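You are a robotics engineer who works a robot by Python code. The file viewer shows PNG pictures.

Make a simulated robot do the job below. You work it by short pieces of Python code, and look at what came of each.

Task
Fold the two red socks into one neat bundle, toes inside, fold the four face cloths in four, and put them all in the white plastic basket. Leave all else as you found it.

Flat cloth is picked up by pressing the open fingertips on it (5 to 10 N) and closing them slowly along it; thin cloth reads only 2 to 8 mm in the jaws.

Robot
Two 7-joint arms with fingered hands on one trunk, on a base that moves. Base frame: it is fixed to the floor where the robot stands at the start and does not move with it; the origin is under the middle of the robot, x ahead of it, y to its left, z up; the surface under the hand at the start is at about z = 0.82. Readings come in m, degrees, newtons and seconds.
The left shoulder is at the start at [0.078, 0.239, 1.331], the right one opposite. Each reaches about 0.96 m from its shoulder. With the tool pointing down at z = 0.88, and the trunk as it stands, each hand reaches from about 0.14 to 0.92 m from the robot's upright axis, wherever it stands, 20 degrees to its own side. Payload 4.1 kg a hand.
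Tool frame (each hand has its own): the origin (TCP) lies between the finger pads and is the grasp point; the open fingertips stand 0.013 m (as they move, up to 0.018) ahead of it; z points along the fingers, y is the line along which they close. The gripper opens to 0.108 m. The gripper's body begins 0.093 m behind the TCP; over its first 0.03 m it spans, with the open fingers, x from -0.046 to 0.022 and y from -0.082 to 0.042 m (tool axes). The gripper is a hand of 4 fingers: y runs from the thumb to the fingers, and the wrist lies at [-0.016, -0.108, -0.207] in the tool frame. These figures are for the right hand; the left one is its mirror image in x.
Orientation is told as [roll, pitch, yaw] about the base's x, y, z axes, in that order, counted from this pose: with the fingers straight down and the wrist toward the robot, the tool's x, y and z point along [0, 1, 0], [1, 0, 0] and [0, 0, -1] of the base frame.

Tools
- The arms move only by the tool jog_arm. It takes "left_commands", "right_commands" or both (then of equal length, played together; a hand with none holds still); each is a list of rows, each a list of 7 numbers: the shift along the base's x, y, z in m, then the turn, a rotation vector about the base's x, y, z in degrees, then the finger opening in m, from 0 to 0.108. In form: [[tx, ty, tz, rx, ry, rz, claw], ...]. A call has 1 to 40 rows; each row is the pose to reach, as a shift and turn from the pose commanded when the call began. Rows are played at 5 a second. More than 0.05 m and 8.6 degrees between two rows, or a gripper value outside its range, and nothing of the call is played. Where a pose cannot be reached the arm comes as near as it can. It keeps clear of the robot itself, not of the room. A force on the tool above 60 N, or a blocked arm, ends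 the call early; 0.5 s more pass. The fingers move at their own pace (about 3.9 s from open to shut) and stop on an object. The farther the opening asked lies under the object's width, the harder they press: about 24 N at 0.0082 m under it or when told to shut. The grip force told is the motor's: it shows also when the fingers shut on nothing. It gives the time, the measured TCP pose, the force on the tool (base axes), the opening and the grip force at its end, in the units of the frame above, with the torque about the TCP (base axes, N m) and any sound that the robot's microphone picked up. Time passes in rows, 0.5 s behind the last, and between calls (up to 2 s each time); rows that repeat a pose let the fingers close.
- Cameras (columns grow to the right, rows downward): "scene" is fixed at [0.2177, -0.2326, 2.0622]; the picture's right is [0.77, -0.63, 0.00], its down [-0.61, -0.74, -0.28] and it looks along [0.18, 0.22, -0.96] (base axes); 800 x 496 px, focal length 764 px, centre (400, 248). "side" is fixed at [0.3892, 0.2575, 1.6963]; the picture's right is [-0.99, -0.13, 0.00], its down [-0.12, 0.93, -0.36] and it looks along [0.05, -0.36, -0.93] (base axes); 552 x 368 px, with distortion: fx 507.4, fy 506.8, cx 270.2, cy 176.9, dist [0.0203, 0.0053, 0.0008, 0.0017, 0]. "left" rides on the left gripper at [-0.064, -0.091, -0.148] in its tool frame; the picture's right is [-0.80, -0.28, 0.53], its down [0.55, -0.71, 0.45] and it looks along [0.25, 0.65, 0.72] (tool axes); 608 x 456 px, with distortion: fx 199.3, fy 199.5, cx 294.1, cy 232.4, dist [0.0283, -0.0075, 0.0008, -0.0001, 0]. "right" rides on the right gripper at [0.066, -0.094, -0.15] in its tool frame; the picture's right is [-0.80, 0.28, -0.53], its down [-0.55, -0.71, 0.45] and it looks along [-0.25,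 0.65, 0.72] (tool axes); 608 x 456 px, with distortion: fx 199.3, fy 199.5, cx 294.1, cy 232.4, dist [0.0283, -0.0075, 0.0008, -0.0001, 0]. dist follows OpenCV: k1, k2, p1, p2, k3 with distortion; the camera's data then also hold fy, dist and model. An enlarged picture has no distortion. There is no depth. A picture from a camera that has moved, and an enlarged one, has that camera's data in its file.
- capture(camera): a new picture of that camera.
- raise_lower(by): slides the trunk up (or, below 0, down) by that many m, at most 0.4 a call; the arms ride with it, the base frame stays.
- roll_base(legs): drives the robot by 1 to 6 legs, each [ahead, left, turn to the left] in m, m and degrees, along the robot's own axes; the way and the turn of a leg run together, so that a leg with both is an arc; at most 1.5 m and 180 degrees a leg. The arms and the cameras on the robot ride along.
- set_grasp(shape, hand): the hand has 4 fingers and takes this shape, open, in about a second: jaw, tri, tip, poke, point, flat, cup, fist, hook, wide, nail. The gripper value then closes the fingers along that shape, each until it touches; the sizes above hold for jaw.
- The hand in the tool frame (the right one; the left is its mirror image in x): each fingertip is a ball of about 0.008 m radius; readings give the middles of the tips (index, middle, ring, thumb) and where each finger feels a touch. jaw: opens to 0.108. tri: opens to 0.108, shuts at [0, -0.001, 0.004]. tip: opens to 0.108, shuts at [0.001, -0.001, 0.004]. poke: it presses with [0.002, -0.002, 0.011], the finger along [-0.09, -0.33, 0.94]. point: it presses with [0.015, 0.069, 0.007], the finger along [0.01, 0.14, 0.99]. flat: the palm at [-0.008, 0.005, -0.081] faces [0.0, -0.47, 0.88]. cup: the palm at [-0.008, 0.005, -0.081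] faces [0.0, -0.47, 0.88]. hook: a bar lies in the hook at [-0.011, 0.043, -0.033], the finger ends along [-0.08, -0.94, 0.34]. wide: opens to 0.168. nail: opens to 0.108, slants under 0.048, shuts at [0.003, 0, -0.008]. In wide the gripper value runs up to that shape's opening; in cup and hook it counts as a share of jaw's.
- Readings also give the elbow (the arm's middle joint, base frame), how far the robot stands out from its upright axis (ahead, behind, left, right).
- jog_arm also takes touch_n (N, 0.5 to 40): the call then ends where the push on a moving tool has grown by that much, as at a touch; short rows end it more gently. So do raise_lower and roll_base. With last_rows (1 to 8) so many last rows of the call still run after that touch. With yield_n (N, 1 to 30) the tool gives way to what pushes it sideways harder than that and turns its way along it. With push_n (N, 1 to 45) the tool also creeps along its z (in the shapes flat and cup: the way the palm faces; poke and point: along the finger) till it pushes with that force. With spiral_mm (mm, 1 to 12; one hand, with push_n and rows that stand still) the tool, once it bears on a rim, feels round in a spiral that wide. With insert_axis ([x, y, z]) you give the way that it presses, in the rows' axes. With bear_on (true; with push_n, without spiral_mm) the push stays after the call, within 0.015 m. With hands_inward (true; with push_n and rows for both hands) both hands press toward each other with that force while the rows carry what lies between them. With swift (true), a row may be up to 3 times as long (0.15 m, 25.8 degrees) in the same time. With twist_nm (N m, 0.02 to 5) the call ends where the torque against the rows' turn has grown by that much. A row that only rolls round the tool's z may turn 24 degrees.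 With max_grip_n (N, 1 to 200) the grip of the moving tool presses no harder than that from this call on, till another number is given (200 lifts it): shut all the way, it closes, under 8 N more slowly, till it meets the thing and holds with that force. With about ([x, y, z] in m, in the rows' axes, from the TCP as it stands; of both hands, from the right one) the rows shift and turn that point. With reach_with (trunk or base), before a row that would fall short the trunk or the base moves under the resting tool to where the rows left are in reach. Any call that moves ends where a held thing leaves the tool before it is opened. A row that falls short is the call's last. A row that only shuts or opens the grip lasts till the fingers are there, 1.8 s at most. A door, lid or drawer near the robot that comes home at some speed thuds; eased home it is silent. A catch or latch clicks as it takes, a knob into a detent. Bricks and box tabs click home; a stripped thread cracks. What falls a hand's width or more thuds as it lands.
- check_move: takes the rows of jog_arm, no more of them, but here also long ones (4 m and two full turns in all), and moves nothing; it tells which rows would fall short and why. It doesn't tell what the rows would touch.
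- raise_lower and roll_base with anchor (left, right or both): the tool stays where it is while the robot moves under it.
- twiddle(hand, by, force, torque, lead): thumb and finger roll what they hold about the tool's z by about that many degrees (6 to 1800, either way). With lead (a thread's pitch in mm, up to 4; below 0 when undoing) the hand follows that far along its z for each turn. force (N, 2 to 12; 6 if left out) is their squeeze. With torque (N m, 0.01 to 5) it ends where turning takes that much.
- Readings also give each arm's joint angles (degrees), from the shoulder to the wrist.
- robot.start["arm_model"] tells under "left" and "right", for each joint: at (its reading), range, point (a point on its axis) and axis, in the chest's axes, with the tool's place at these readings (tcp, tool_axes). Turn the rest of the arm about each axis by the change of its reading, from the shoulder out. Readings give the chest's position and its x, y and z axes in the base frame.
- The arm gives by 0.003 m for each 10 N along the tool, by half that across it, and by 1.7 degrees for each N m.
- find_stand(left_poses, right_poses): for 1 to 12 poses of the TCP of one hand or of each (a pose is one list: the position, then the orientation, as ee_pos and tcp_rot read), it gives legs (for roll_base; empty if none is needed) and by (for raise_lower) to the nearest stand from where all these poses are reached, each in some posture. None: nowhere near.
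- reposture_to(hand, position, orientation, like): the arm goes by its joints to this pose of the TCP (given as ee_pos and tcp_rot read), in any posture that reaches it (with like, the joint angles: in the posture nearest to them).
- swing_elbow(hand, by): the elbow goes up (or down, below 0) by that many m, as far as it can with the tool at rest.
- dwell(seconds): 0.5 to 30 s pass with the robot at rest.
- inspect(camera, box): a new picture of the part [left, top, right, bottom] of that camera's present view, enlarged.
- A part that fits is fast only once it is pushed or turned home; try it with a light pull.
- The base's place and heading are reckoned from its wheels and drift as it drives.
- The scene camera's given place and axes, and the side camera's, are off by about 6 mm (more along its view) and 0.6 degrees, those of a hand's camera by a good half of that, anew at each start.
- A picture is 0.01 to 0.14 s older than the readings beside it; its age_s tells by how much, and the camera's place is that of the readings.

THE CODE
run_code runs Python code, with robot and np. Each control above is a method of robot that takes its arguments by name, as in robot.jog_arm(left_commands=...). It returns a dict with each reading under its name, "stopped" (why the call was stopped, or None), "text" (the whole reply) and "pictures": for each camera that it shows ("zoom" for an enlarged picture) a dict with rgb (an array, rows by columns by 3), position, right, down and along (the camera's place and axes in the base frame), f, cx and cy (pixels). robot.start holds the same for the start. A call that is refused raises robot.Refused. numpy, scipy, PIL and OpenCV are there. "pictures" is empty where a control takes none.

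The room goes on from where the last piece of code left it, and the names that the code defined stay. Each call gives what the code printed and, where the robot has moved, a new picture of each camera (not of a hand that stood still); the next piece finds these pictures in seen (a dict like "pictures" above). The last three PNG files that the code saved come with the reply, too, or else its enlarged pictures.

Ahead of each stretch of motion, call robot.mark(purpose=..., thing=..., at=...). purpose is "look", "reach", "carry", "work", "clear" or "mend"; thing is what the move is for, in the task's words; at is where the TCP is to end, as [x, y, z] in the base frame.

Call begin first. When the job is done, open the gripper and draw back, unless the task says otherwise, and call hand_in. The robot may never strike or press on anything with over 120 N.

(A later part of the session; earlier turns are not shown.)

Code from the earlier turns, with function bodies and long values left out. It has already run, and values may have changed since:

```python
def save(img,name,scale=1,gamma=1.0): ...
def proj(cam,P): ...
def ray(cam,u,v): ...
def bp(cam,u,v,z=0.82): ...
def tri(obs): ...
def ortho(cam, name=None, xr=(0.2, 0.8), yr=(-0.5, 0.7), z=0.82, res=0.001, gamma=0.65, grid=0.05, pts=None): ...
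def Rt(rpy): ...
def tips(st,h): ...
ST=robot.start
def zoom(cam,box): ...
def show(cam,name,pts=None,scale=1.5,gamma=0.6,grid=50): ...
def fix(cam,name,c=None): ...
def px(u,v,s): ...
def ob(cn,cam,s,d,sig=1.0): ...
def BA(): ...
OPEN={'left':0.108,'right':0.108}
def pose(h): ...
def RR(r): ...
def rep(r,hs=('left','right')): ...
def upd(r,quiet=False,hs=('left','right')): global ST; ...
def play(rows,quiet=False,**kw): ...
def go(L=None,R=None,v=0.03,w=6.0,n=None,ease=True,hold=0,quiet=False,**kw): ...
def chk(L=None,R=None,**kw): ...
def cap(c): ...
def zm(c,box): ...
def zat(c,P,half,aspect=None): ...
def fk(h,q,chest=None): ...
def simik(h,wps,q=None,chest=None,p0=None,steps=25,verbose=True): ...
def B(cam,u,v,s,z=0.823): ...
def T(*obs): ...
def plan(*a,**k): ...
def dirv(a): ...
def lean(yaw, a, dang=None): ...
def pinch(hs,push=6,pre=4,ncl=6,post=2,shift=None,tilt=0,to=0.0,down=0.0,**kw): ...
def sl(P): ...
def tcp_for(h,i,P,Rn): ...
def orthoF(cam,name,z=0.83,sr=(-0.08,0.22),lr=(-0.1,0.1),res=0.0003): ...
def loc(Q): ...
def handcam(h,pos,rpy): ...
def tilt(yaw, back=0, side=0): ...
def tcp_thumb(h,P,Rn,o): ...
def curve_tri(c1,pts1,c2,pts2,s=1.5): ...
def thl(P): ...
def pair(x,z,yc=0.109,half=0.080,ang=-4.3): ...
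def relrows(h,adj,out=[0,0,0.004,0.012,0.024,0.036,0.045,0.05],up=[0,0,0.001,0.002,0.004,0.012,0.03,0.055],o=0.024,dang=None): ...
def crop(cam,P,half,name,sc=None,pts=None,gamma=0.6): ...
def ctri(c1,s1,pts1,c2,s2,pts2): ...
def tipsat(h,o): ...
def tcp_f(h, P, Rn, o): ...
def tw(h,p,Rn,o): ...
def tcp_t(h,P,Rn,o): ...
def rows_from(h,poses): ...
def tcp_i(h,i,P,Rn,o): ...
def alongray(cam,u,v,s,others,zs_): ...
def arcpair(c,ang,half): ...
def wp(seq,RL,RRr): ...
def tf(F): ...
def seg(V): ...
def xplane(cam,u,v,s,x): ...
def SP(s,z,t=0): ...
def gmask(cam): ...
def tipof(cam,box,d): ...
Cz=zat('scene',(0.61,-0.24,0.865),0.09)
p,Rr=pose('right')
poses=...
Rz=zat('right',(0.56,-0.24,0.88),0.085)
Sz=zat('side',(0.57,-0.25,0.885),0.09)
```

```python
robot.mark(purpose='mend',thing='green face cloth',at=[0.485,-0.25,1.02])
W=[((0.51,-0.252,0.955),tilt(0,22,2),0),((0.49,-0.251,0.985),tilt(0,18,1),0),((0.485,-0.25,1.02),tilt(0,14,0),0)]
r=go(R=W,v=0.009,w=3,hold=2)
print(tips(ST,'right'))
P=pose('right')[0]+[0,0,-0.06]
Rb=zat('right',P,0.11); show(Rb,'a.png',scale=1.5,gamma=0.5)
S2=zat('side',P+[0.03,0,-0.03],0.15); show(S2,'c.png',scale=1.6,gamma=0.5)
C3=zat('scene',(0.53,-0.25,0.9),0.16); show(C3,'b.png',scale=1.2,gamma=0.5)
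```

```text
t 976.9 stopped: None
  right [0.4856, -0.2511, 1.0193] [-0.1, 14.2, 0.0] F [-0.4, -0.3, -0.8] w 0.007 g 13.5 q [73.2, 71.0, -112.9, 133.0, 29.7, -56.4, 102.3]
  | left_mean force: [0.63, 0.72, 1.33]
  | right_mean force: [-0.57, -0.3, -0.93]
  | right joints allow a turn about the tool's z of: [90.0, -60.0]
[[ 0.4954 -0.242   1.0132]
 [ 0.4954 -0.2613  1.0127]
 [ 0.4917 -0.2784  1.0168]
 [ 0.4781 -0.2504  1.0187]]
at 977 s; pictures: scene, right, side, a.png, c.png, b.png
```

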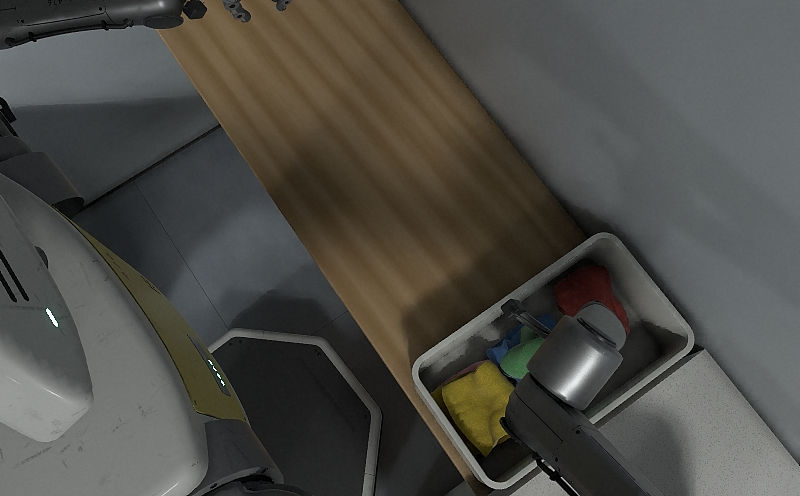

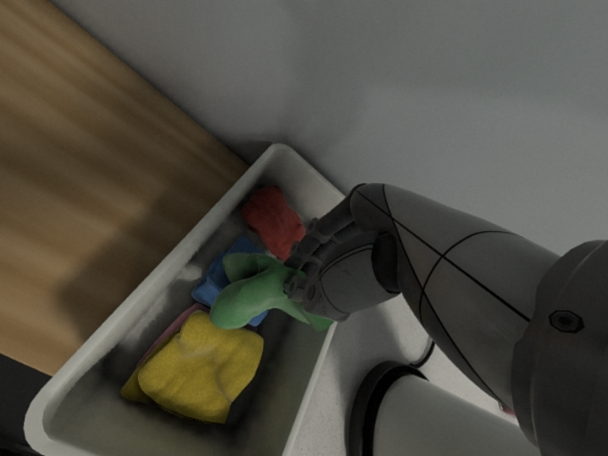

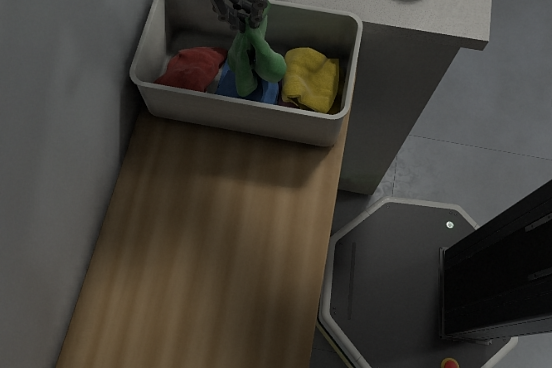

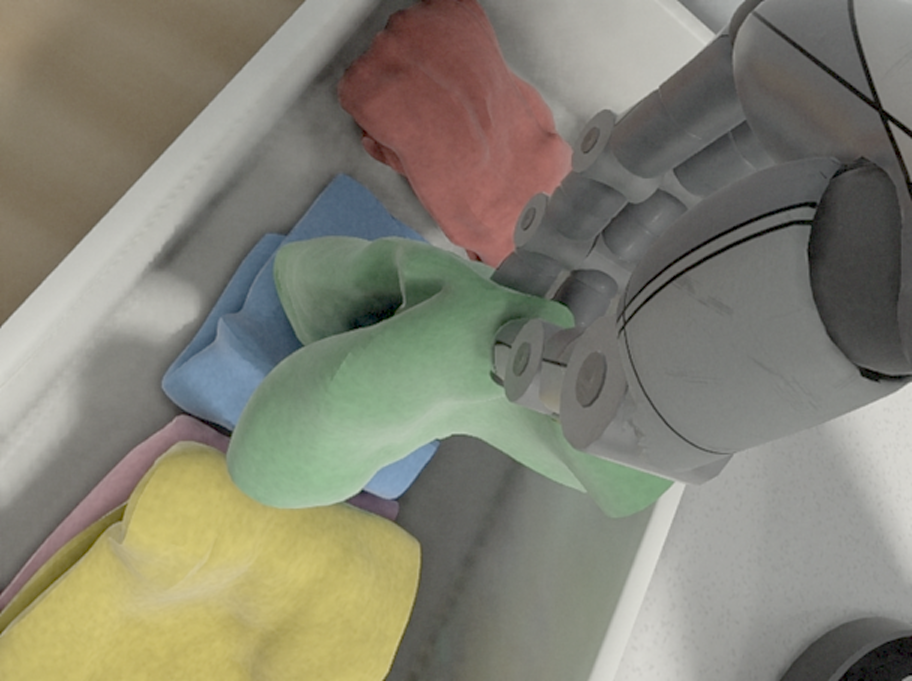

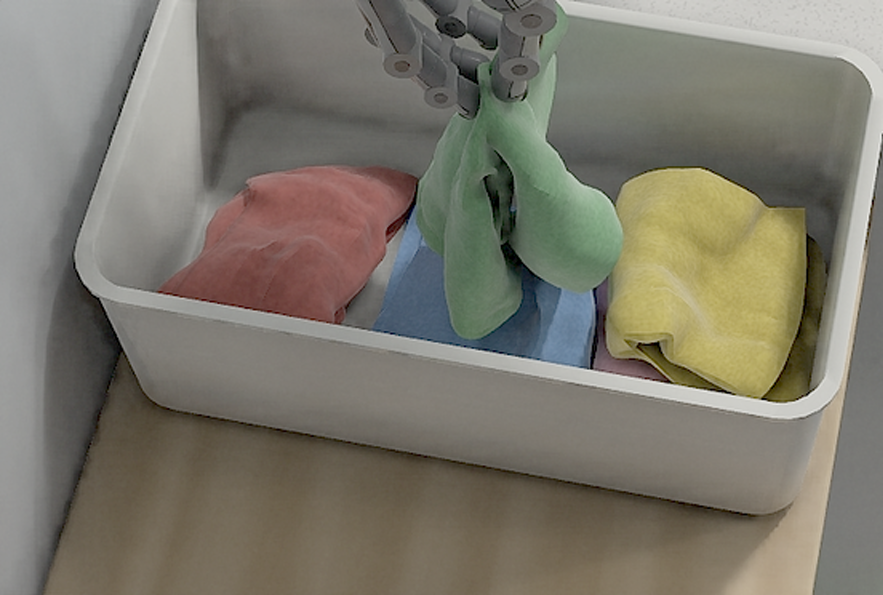

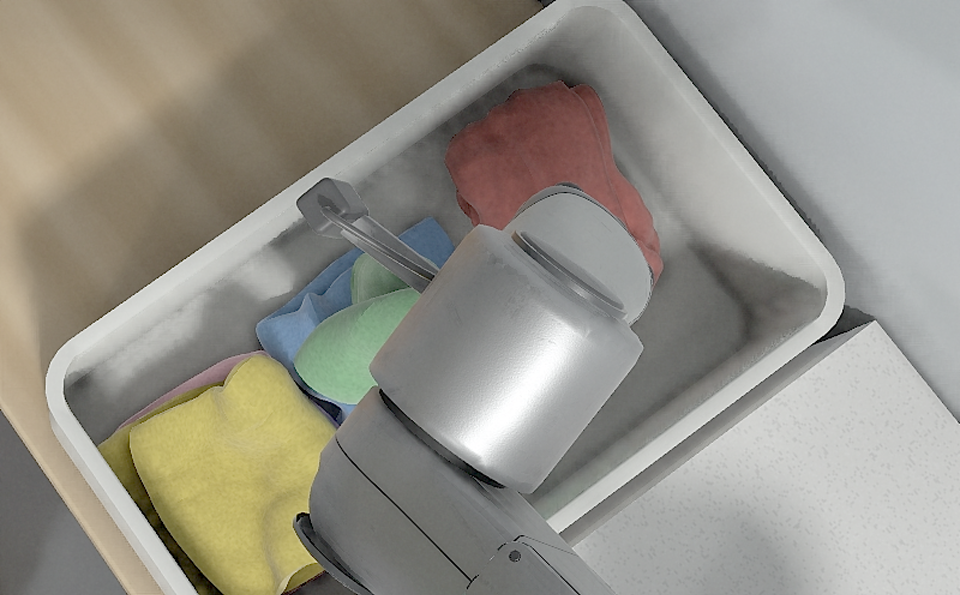

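```python
import inspect as _i
print(pose('right'))
c=cap('scene'); s=cap('side'); r=cap('right')
show(c,'a.png',scale=1.5); show(s,'b.png',scale=2); show(r,'c.png',scale=1.5)
```

```text
(array([ 0.4856, -0.2511,  1.0193]), Rotation.from_matrix(array([[ 0.9694, -0.0004,  0.2453],
                            [-0.    ,  1.    ,  0.0017],
                            [-0.2453, -0.0017,  0.9694]])))
at 977 s; pictures: a.png, b.png, c.png
```

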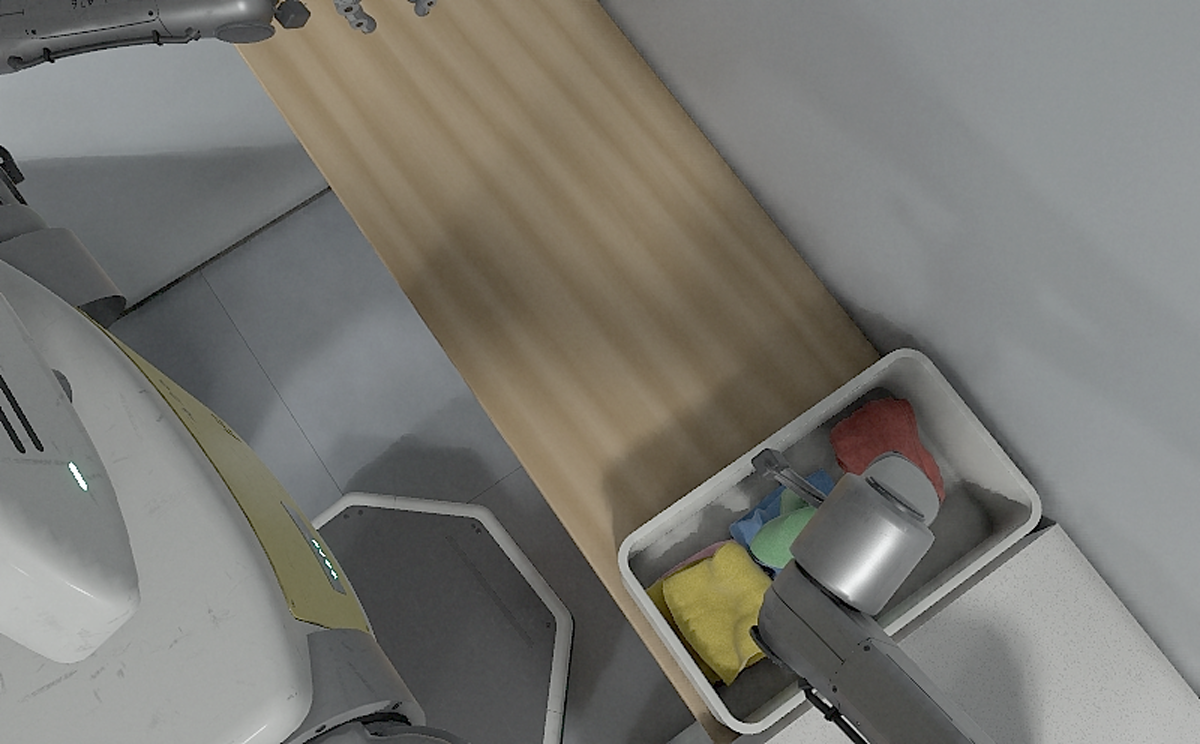

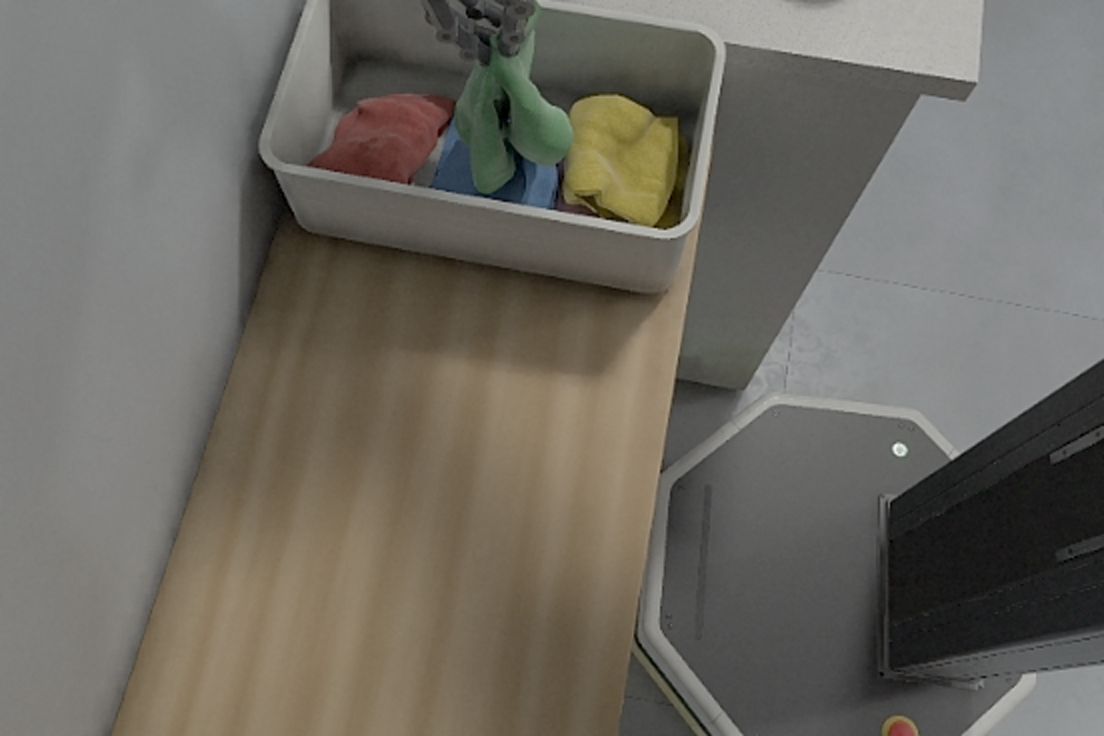

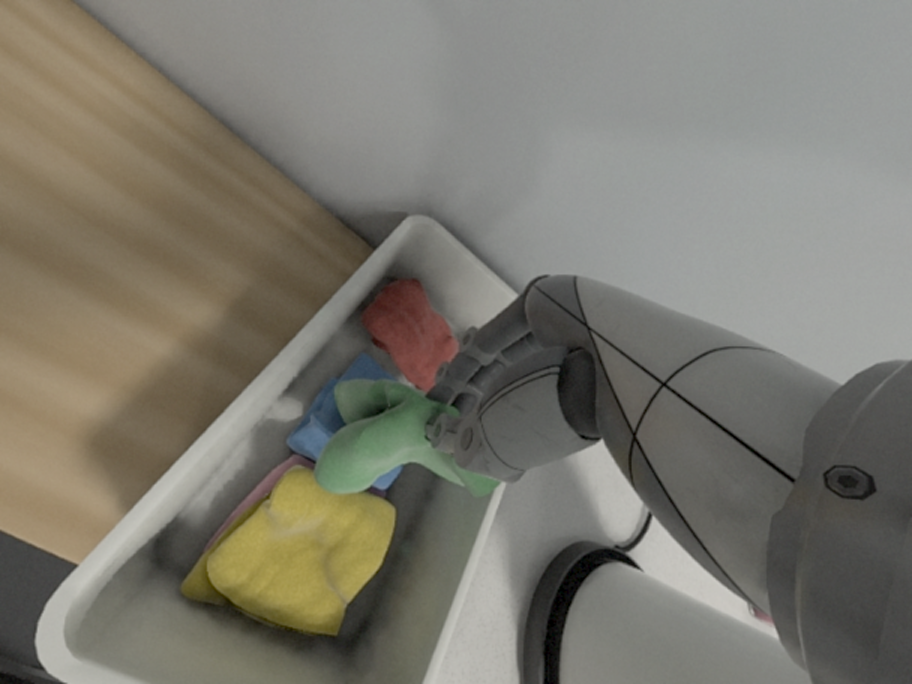

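```python
P=[0.485,-0.25,0.95]
Rb=zat('right',P,0.11); S2=zat('side',P,0.13); C3=zat('scene',P,0.14)
show(Rb,'a.png',scale=1.5); show(S2,'b.png',scale=1.6); show(C3,'c.png',scale=1.2)
```

```text
at 977 s; pictures: a.png, b.png, c.png
```

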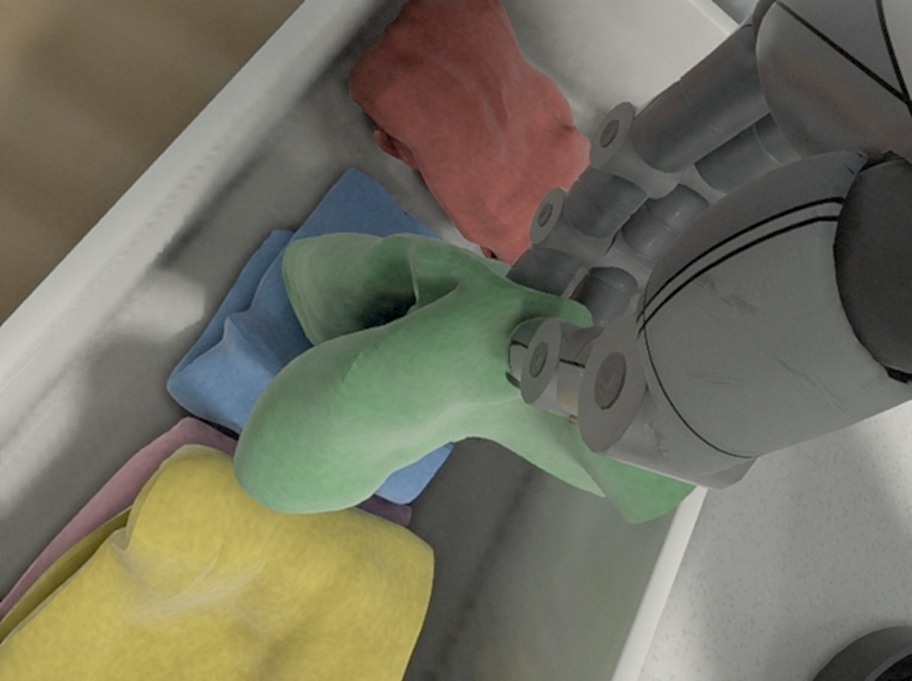

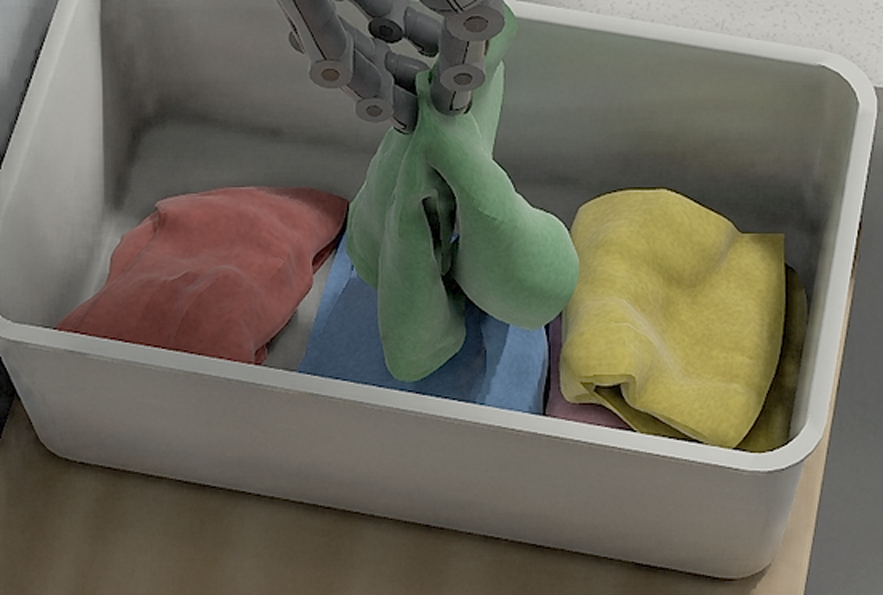

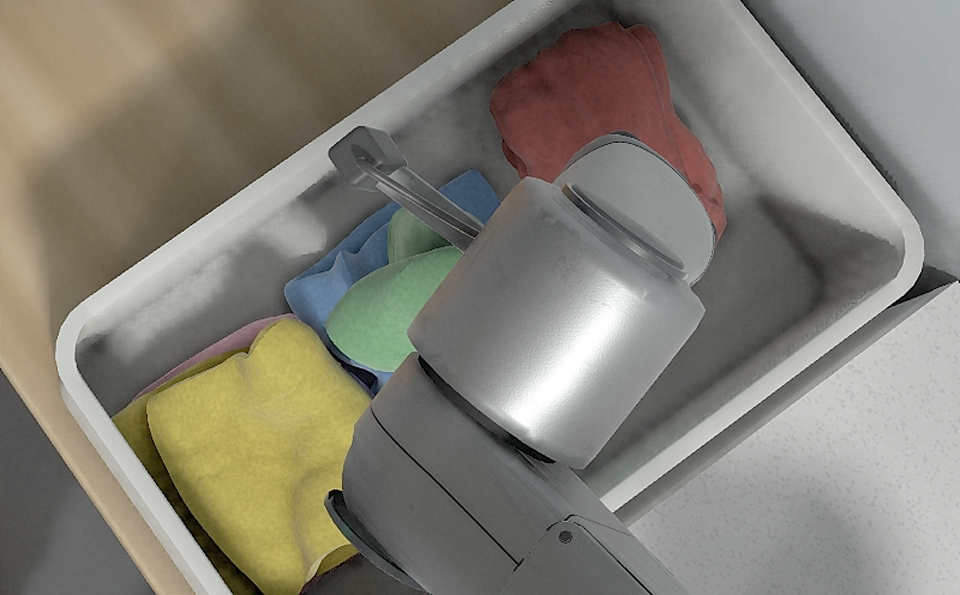

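```python
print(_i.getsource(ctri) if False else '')
print(ctri(Rb,1.5,[(288,250),(250,490),(410,255)],S2,1.6,[(410,378),(560,310),(398,200)]))
pin=np.array([0.4856,-0.251,1.015])
def along(cam,u,v,s):
    for z in np.arange(1.02,0.87,-0.02):
        p=B(cam,u,v,s,z); print('   z %.2f'%z,np.round(p,3),'d=%.3f'%np.linalg.norm(p-pin), np.round(np.array(proj(S2,p))*1.6))
for uv in [(630,522),(603,495),(690,490),(465,438),(590,320)]:
    print(uv); along(Rb,*uv,1.5)
```

```text
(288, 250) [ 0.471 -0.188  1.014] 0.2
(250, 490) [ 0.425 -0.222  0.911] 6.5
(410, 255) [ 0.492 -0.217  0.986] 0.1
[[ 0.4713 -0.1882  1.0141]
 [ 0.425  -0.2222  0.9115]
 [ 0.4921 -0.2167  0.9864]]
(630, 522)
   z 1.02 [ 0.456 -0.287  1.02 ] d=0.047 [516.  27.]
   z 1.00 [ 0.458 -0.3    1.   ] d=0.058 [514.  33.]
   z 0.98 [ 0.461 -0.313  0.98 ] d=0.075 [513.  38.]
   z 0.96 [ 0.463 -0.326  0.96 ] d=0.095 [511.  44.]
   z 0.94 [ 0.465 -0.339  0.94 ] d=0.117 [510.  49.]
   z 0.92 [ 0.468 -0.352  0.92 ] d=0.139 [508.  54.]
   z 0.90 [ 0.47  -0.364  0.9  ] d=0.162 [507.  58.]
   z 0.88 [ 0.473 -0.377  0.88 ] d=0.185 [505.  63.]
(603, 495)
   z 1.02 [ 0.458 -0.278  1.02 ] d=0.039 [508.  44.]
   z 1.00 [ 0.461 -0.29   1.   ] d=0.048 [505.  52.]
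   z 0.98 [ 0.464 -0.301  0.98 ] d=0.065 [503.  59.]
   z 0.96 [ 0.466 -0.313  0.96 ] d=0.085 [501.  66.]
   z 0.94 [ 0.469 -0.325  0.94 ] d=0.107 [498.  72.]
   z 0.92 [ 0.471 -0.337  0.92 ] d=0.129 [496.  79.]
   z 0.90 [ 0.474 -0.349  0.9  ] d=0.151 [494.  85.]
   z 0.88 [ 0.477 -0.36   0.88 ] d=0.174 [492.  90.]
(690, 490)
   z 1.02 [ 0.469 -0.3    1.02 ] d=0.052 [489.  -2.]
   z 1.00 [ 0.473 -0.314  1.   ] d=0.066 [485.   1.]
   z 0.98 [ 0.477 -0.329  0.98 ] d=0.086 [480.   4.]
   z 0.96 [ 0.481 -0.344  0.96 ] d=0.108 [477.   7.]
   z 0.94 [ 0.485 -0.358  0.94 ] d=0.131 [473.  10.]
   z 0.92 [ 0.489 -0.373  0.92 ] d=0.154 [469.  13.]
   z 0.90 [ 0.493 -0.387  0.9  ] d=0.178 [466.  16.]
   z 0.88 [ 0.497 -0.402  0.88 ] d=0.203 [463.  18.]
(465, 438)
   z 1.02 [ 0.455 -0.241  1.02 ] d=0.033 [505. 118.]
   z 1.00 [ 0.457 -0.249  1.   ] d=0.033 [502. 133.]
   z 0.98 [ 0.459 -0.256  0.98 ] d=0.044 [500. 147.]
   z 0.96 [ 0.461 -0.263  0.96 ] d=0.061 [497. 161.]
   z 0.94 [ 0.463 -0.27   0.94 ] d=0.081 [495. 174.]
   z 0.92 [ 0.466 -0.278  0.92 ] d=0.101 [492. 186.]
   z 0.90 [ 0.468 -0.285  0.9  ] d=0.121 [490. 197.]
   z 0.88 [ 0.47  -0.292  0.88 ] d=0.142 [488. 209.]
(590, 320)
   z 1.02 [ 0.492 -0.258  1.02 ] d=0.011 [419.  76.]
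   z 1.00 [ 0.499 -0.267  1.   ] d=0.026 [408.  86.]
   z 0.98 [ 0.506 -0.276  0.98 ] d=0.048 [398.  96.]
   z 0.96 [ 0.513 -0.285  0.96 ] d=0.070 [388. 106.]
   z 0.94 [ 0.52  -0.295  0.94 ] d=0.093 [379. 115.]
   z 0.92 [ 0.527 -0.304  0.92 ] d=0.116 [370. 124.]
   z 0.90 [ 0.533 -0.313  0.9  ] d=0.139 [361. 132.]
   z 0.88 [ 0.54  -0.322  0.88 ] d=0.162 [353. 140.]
at 977 s; pictures: none, as the robot has not moved
```

```python
W1=[([0.45,-0.238,1.04],tilt(0,22,0),0.0),([0.385,-0.228,1.038],tilt(0,31,0),0.0)]
W2=[([0.42,-0.23,0.995],tilt(0,31,0),0.0),([0.47,-0.233,0.962],tilt(0,31,0),0.0),([0.515,-0.237,0.922],tilt(0,29,0),0.0),([0.553,-0.24,0.878],tilt(0,25,0),0.0)]
print(OPEN)
print(chk(R=W1+W2))
simik('right',[(w[0],w[1]) for w in W1+W2])
```

```text
{'left': 0.04, 'right': 0.0}
13 rows
every row is in reach
right fingertips at the last pose, as now bent (base frame): [[0.561, -0.231, 0.871], [0.561, -0.249, 0.871], [0.558, -0.267, 0.875], [0.546, -0.238, 0.88]]
None
right [ 0.45  -0.238  1.04 ] err 0.000 q [  79.   71. -114.  137.   43.  -57.   99.] elbow [ 0.333 -0.53   1.451] wrist [ 0.427 -0.254  1.272]
right [ 0.385 -0.228  1.038] err 0.000 q [  79.   70. -115.  143.   50.  -59.   99.] elbow [ 0.335 -0.528  1.452] wrist [ 0.399 -0.244  1.271]
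right [ 0.42  -0.23   0.995] err 0.000 q [  76.   66. -115.  133.   49.  -55.   97.] elbow [ 0.354 -0.513  1.427] wrist [ 0.434 -0.246  1.228]
right [ 0.47  -0.233  0.962] err 0.000 q [  75.   61. -115.  122.   54.  -50.   91.] elbow [ 0.374 -0.492  1.411] wrist [ 0.484 -0.249  1.195]
right [ 0.515 -0.237  0.922] err 0.000 q [  73.   56. -115.  111.   54.  -46.   88.] elbow [ 0.388 -0.473  1.383] wrist [ 0.521 -0.253  1.155]
right [ 0.553 -0.24   0.878] err 0.000 q [  68.   51. -114.  101.   49.  -42.   88.] elbow [ 0.394 -0.457  1.346] wrist [ 0.542 -0.256  1.111]
at 977 s; pictures: scene, side
```

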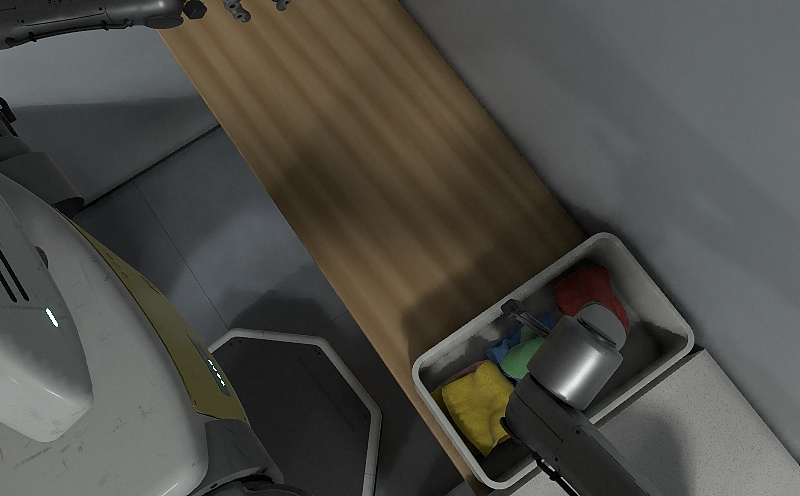

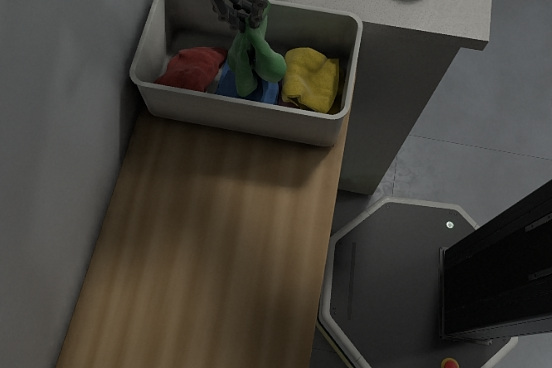

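```python
print(pose('right')[0], OPEN)
robot.mark(purpose='mend', thing='green face cloth', at=[0.553,-0.24,0.878])
W1=[([0.452,-0.238,1.038],tilt(0,22,0),0.0),([0.398,-0.228,1.034],tilt(0,31,0),0.0)]
go(R=W1,v=0.022,w=5)
P=[0.395,-0.24,0.96]
Rb=zat('right',P,0.11); S2=zat('side',P,0.13); C3=zat('scene',P,0.14)
show(Rb,'a.png',scale=1.5); show(S2,'b.png',scale=1.6); show(C3,'c.png',scale=1.2)
```

```text
[ 0.4856 -0.2511  1.0193] {'left': 0.04, 'right': 0.0}
t 979.1 stopped: None
  right [0.3979, -0.2273, 1.0346] [-0.2, 30.7, -0.3] F [-2.1, -0.6, -0.3] w 0.0066 g 14.1 q [79.1, 69.8, -114.8, 141.3, 49.9, -59.1, 98.9]
  | right joints allow a turn about the tool's z of: [140.0, -40.0]
at 980 s; pictures: scene, right, side, a.png, b.png, c.png
```

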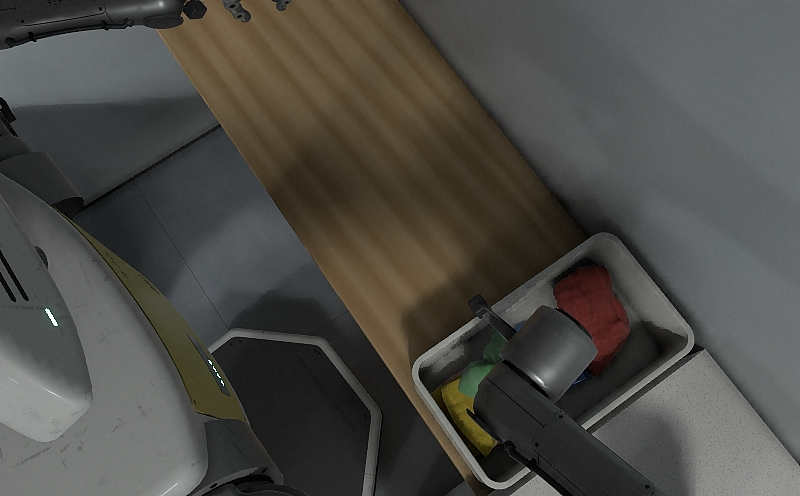

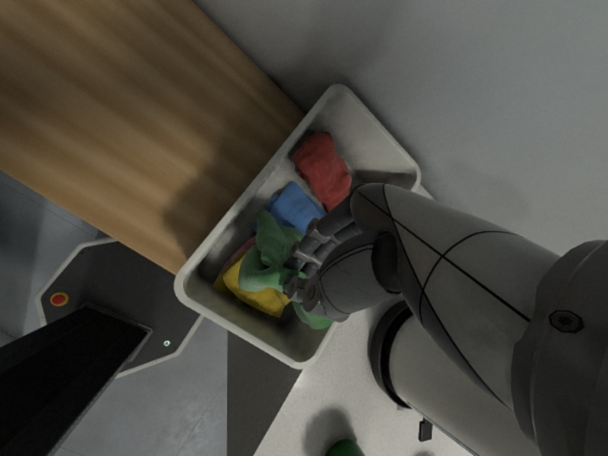

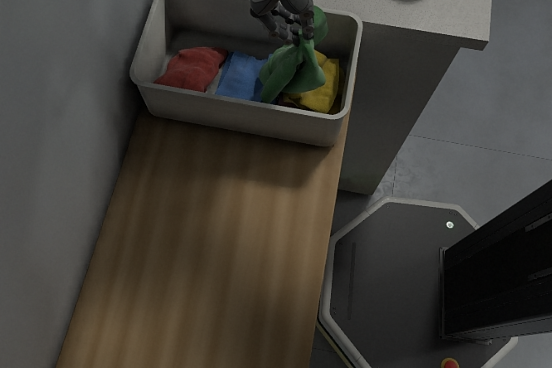

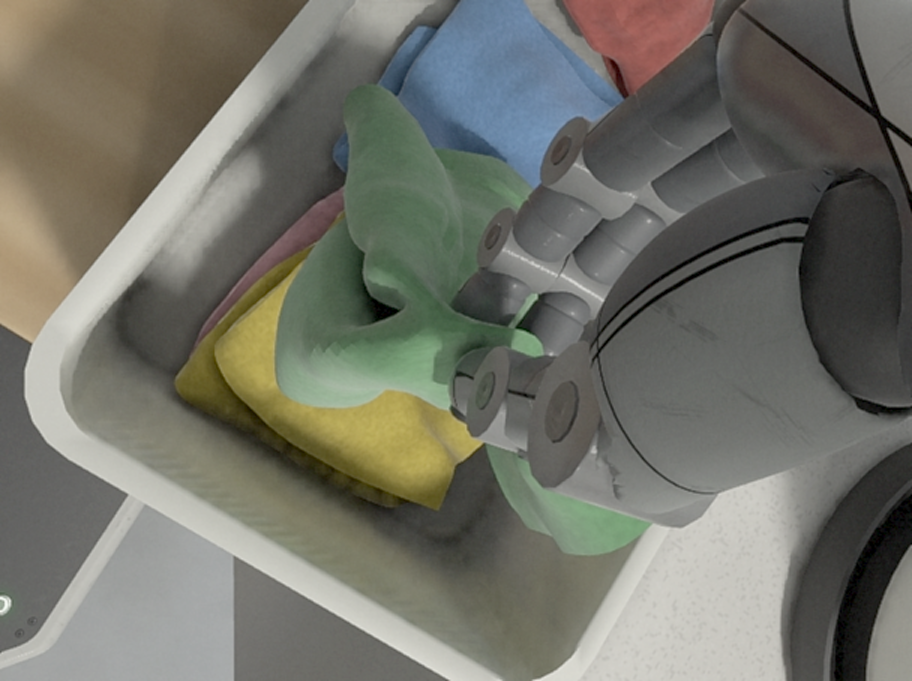

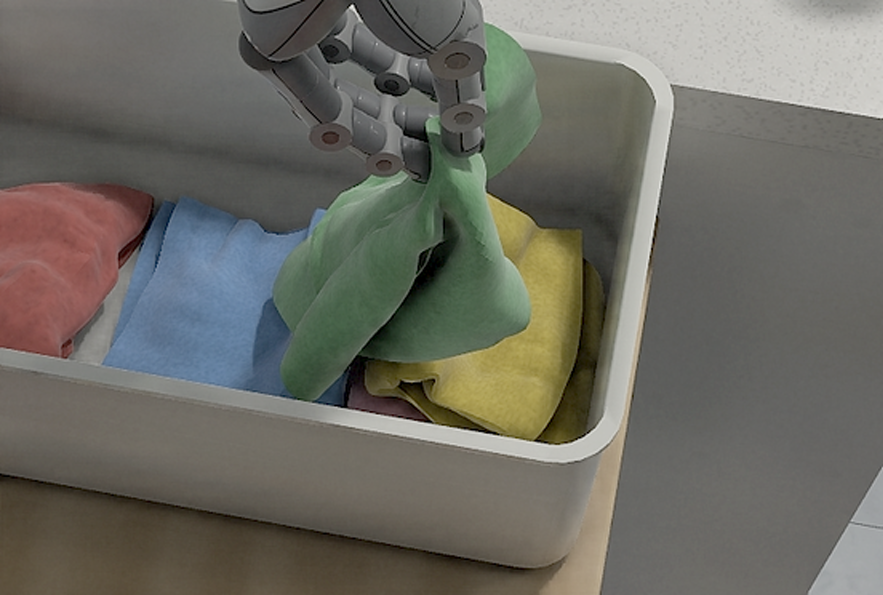

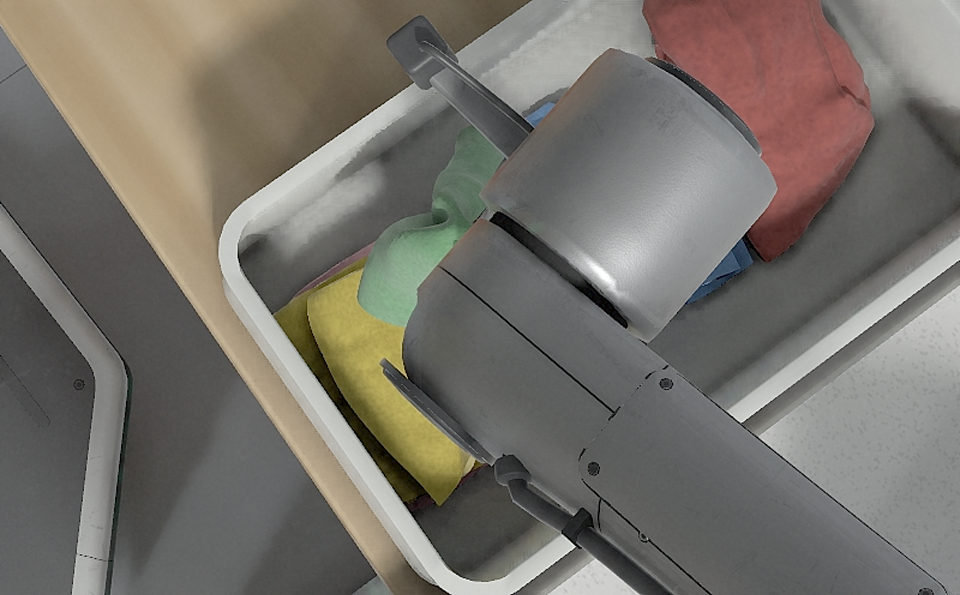

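```python
P=[0.395,-0.24,0.96]
Rb=zat('right',P,0.11); S2=zat('side',P,0.13); C3=zat('scene',P,0.14)
show(Rb,'a.png',scale=1.5); show(S2,'b.png',scale=1.6); show(C3,'c.png',scale=1.2)
```

```text
at 980 s; pictures: a.png, b.png, c.png
```

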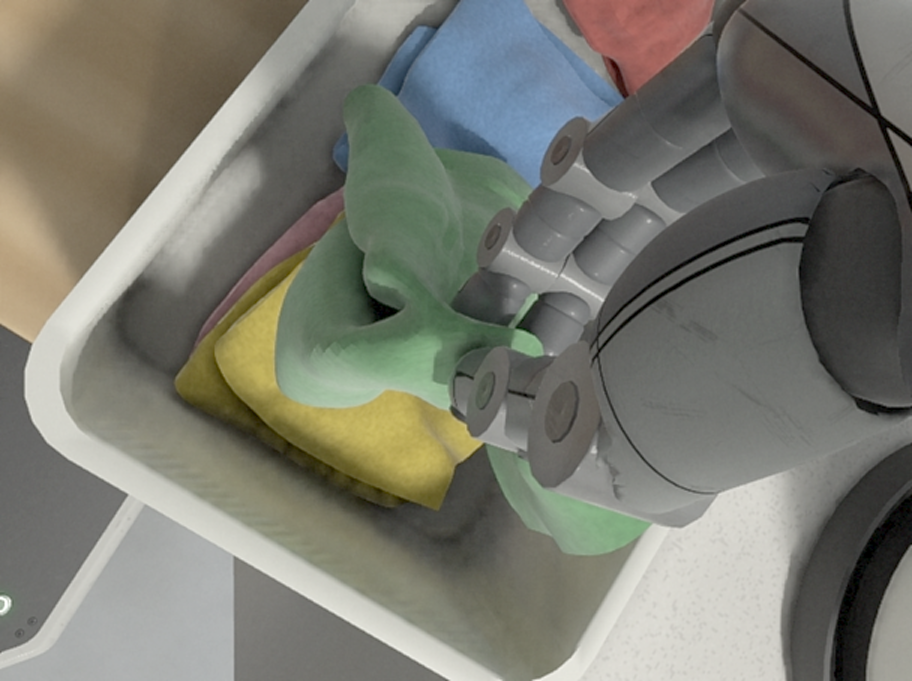

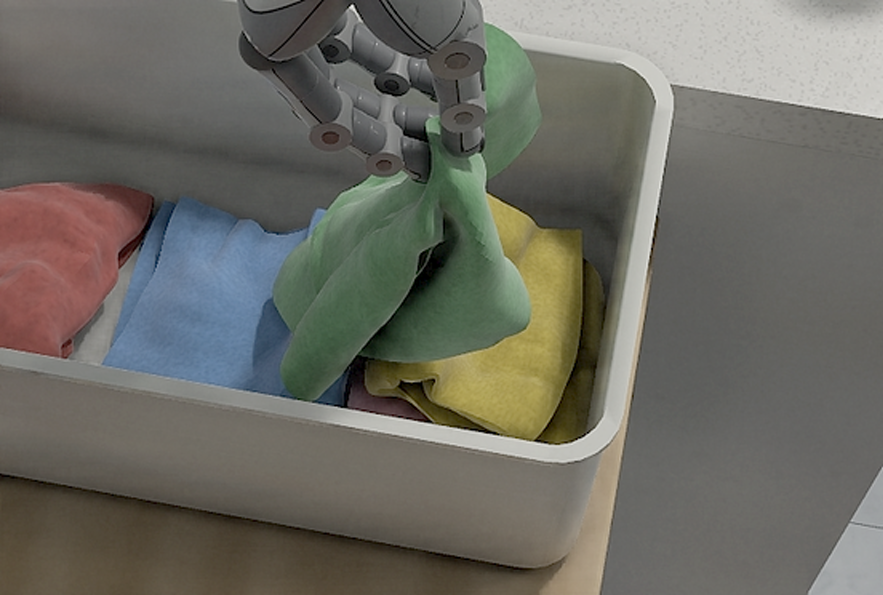

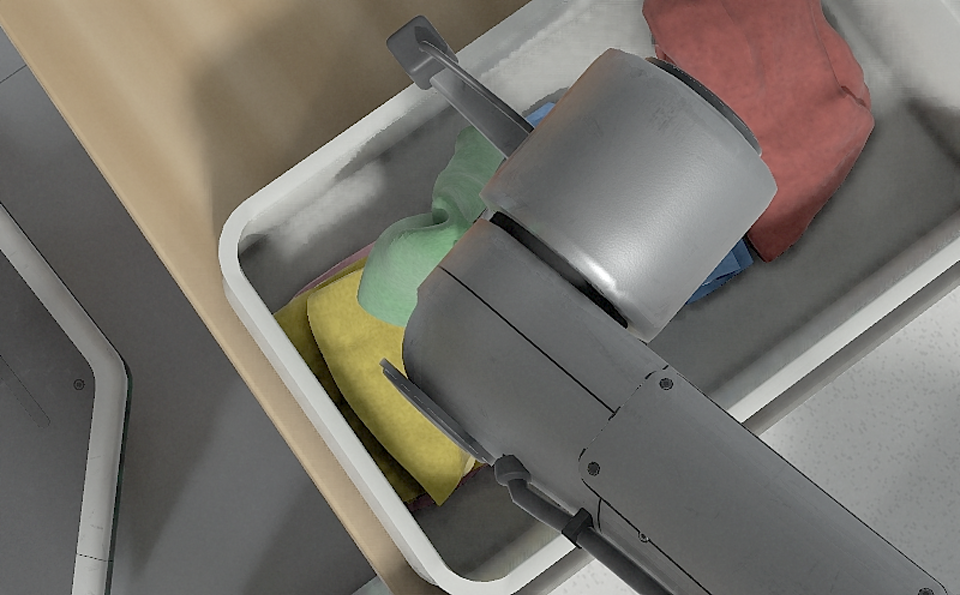

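```python
pin=pose('right')[0]-np.array([0,0,0.004])
for name,obs in [('finger-left tip',[(Rb,360,90,1.5),(S2,303,397,1.6),(C3,470,130,1.2)]),
                 ('thumb-left bulge',[(Rb,305,402,1.5),(S2,528,318,1.6),(C3,368,315,1.2)]),
                 ('right lobe',[(Rb,575,553,1.5),(S2,538,90,1.6)]),
                 ('right lobe2',[(Rb,645,525,1.5),(S2,500,30,1.6)]),
                 ('right lobe3',[(Rb,525,520,1.5),(S2,535,135,1.6)]),
                 ('finger mid',[(Rb,470,153,1.5),(S2,275,285,1.6)])]:
    t=T(*obs); print(name,t)
```

```text
finger-left tip (array([ 0.4524, -0.1733,  0.9085]), np.float64(5.6))
thumb-left bulge (array([ 0.3518, -0.2133,  0.9301]), np.float64(3.3))
right lobe (array([ 0.3588, -0.3076,  0.968 ]), np.float64(2.2))
right lobe2 (array([ 0.3815, -0.2789,  1.0373]), np.float64(5.1))
right lobe3 (array([ 0.3573, -0.2964,  0.9502]), np.float64(1.8))
finger mid (array([ 0.4632, -0.2227,  0.9146]), np.float64(6.6))
at 980 s; pictures: none, as the robot has not moved
```

```python
robot.mark(purpose='mend', thing='green face cloth', at=[0.49,0.13,0.985])
W=[([0.425,-0.225,1.085],tilt(0,18,0),0.0),([0.465,-0.12,1.105],tilt(4,8,0),0.0),([0.485,0.02,1.08],tilt(8,2,0),0.0),([0.49,0.13,0.985],tilt(10,0,0),0.0)]
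print(chk(R=W))
simik('right',[(w[0],w[1]) for w in W])
```

```text
18 rows
right hand would fall short: row 4 (row 4: joint 3, 4 at its end (1 is at the shoulder); short by 0.018 m and 4.0 degrees; another posture of the arm reaches the last pose; with reach_with the robot looks for a place from which the rows are in reach)
right fingertips at the last pose, as now bent (base frame): [[0.5, 0.14, 0.981], [0.503, 0.123, 0.981], [0.501, 0.103, 0.984], [0.483, 0.13, 0.983]]
None
right [ 0.425 -0.225  1.085] err 0.022 q [  82.   74. -114.  144.   39.  -63.  104.] elbow [ 0.319 -0.538  1.472] wrist [ 0.399 -0.247  1.311]
right [ 0.465 -0.12   1.105] err 0.000 q [  86.   57. -111.  144.   34.  -72.  116.] elbow [ 0.403 -0.453  1.463] wrist [ 0.388 -0.142  1.325]
right [0.485 0.02  1.08 ] err 0.000 q [  87.   33. -108.  131.   34.  -80.  123.] elbow [ 0.466 -0.316  1.42 ] wrist [ 0.387 -0.01   1.291]
right [0.49  0.13  0.985] err 0.000 q [  80.   13. -110.  109.   30.  -77.  123.] elbow [ 0.463 -0.204  1.336] wrist [0.386 0.095 1.192]
at 980 s; pictures: scene, side
```

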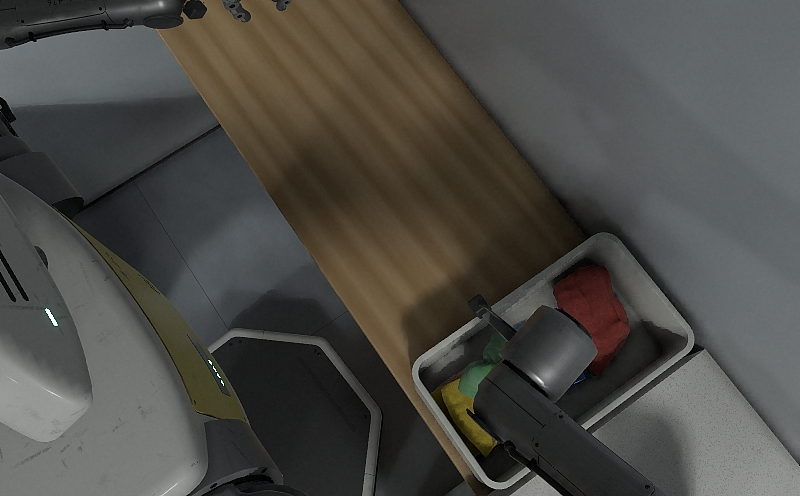

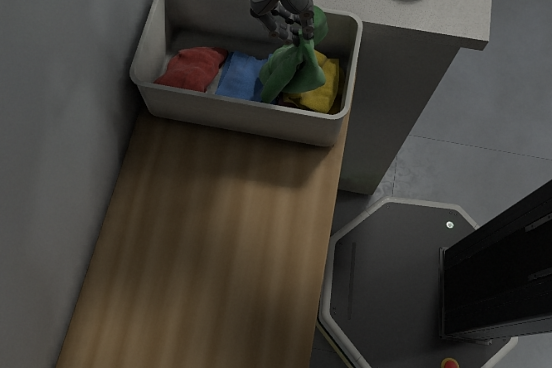

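```python
W=[([0.455,-0.225,1.085],tilt(6,24,0),0.0),([0.51,-0.13,1.10],tilt(28,12,0),0.0),([0.515,0.0,1.07],tilt(60,3,0),0.0),([0.50,0.11,0.985],tilt(86,0,0),0.0)]
chk(R=W)
simik('right',[(w[0],w[1]) for w in W])
```

```text
19 rows
every row is in reach
right fingertips at the last pose, as now bent (base frame): [[0.493, 0.121, 0.981], [0.51, 0.12, 0.981], [0.529, 0.114, 0.984], [0.499, 0.103, 0.983]]
right [ 0.455 -0.225  1.085] err 0.000 q [  86.   71. -112.  139.   54.  -57.   90.] elbow [ 0.336 -0.522  1.487] wrist [ 0.442 -0.243  1.318]
right [ 0.51 -0.13  1.1 ] err 0.000 q [  87.   61. -109.  133.   44.  -52.   81.] elbow [ 0.387 -0.472  1.475] wrist [ 0.462 -0.174  1.325]
right [0.515 0.    1.07 ] err 0.000 q [  85.   46. -109.  123.   36.  -35.   64.] elbow [ 0.439 -0.396  1.434] wrist [ 0.48  -0.092  1.282]
right [0.5   0.11  0.985] err 0.000 q [  85.   26. -116.  103.   40.  -14.   46.] elbow [ 0.471 -0.274  1.391] wrist [0.509 0.001 1.192]
at 980 s; pictures: scene, side
```

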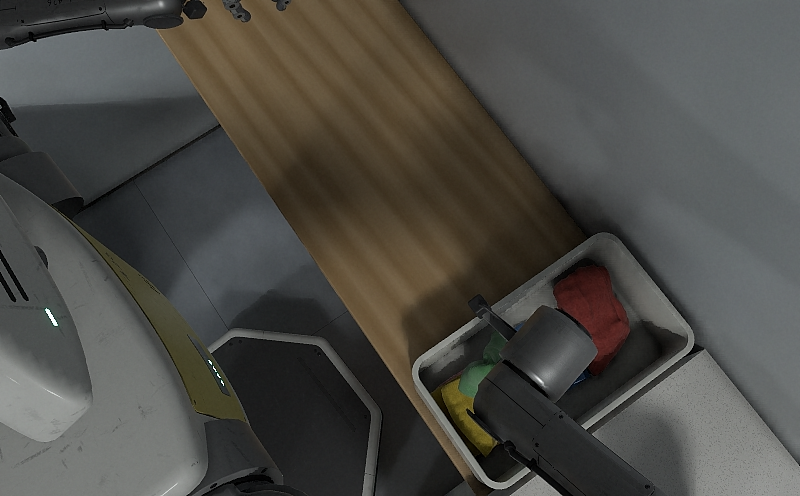

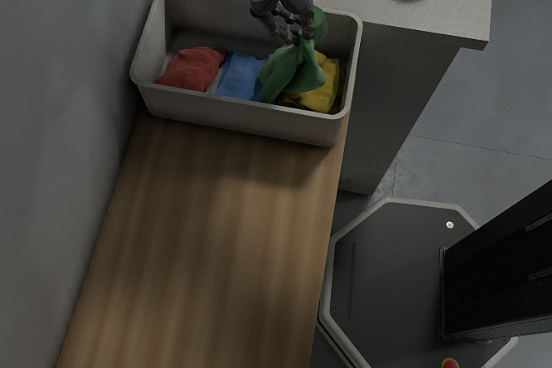

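```python
robot.mark(purpose='mend', thing='green face cloth', at=[0.50,0.11,0.985])
go(R=W,v=0.028,w=6)
P=[0.50,0.11,0.91]
Rb=zat('right',P,0.11); S2=zat('side',P,0.13); C3=zat('scene',P,0.14)
show(Rb,'a.png',scale=1.5); show(S2,'b.png',scale=1.6); show(C3,'c.png',scale=1.2)
```

```text
t 984.7 stopped: None
  right [0.5001, 0.1102, 0.9856] [0.2, 0.1, 86.0] F [-0.5, 0.6, -0.8] w 0.0046 g 14.3 q [85.5, 26.3, -116.2, 104.1, 39.3, -14.8, 46.3]
  | right joints allow a turn about the tool's z of: [150.0, -110.0]
at 985 s; pictures: scene, right, side, a.png, b.png, c.png
```

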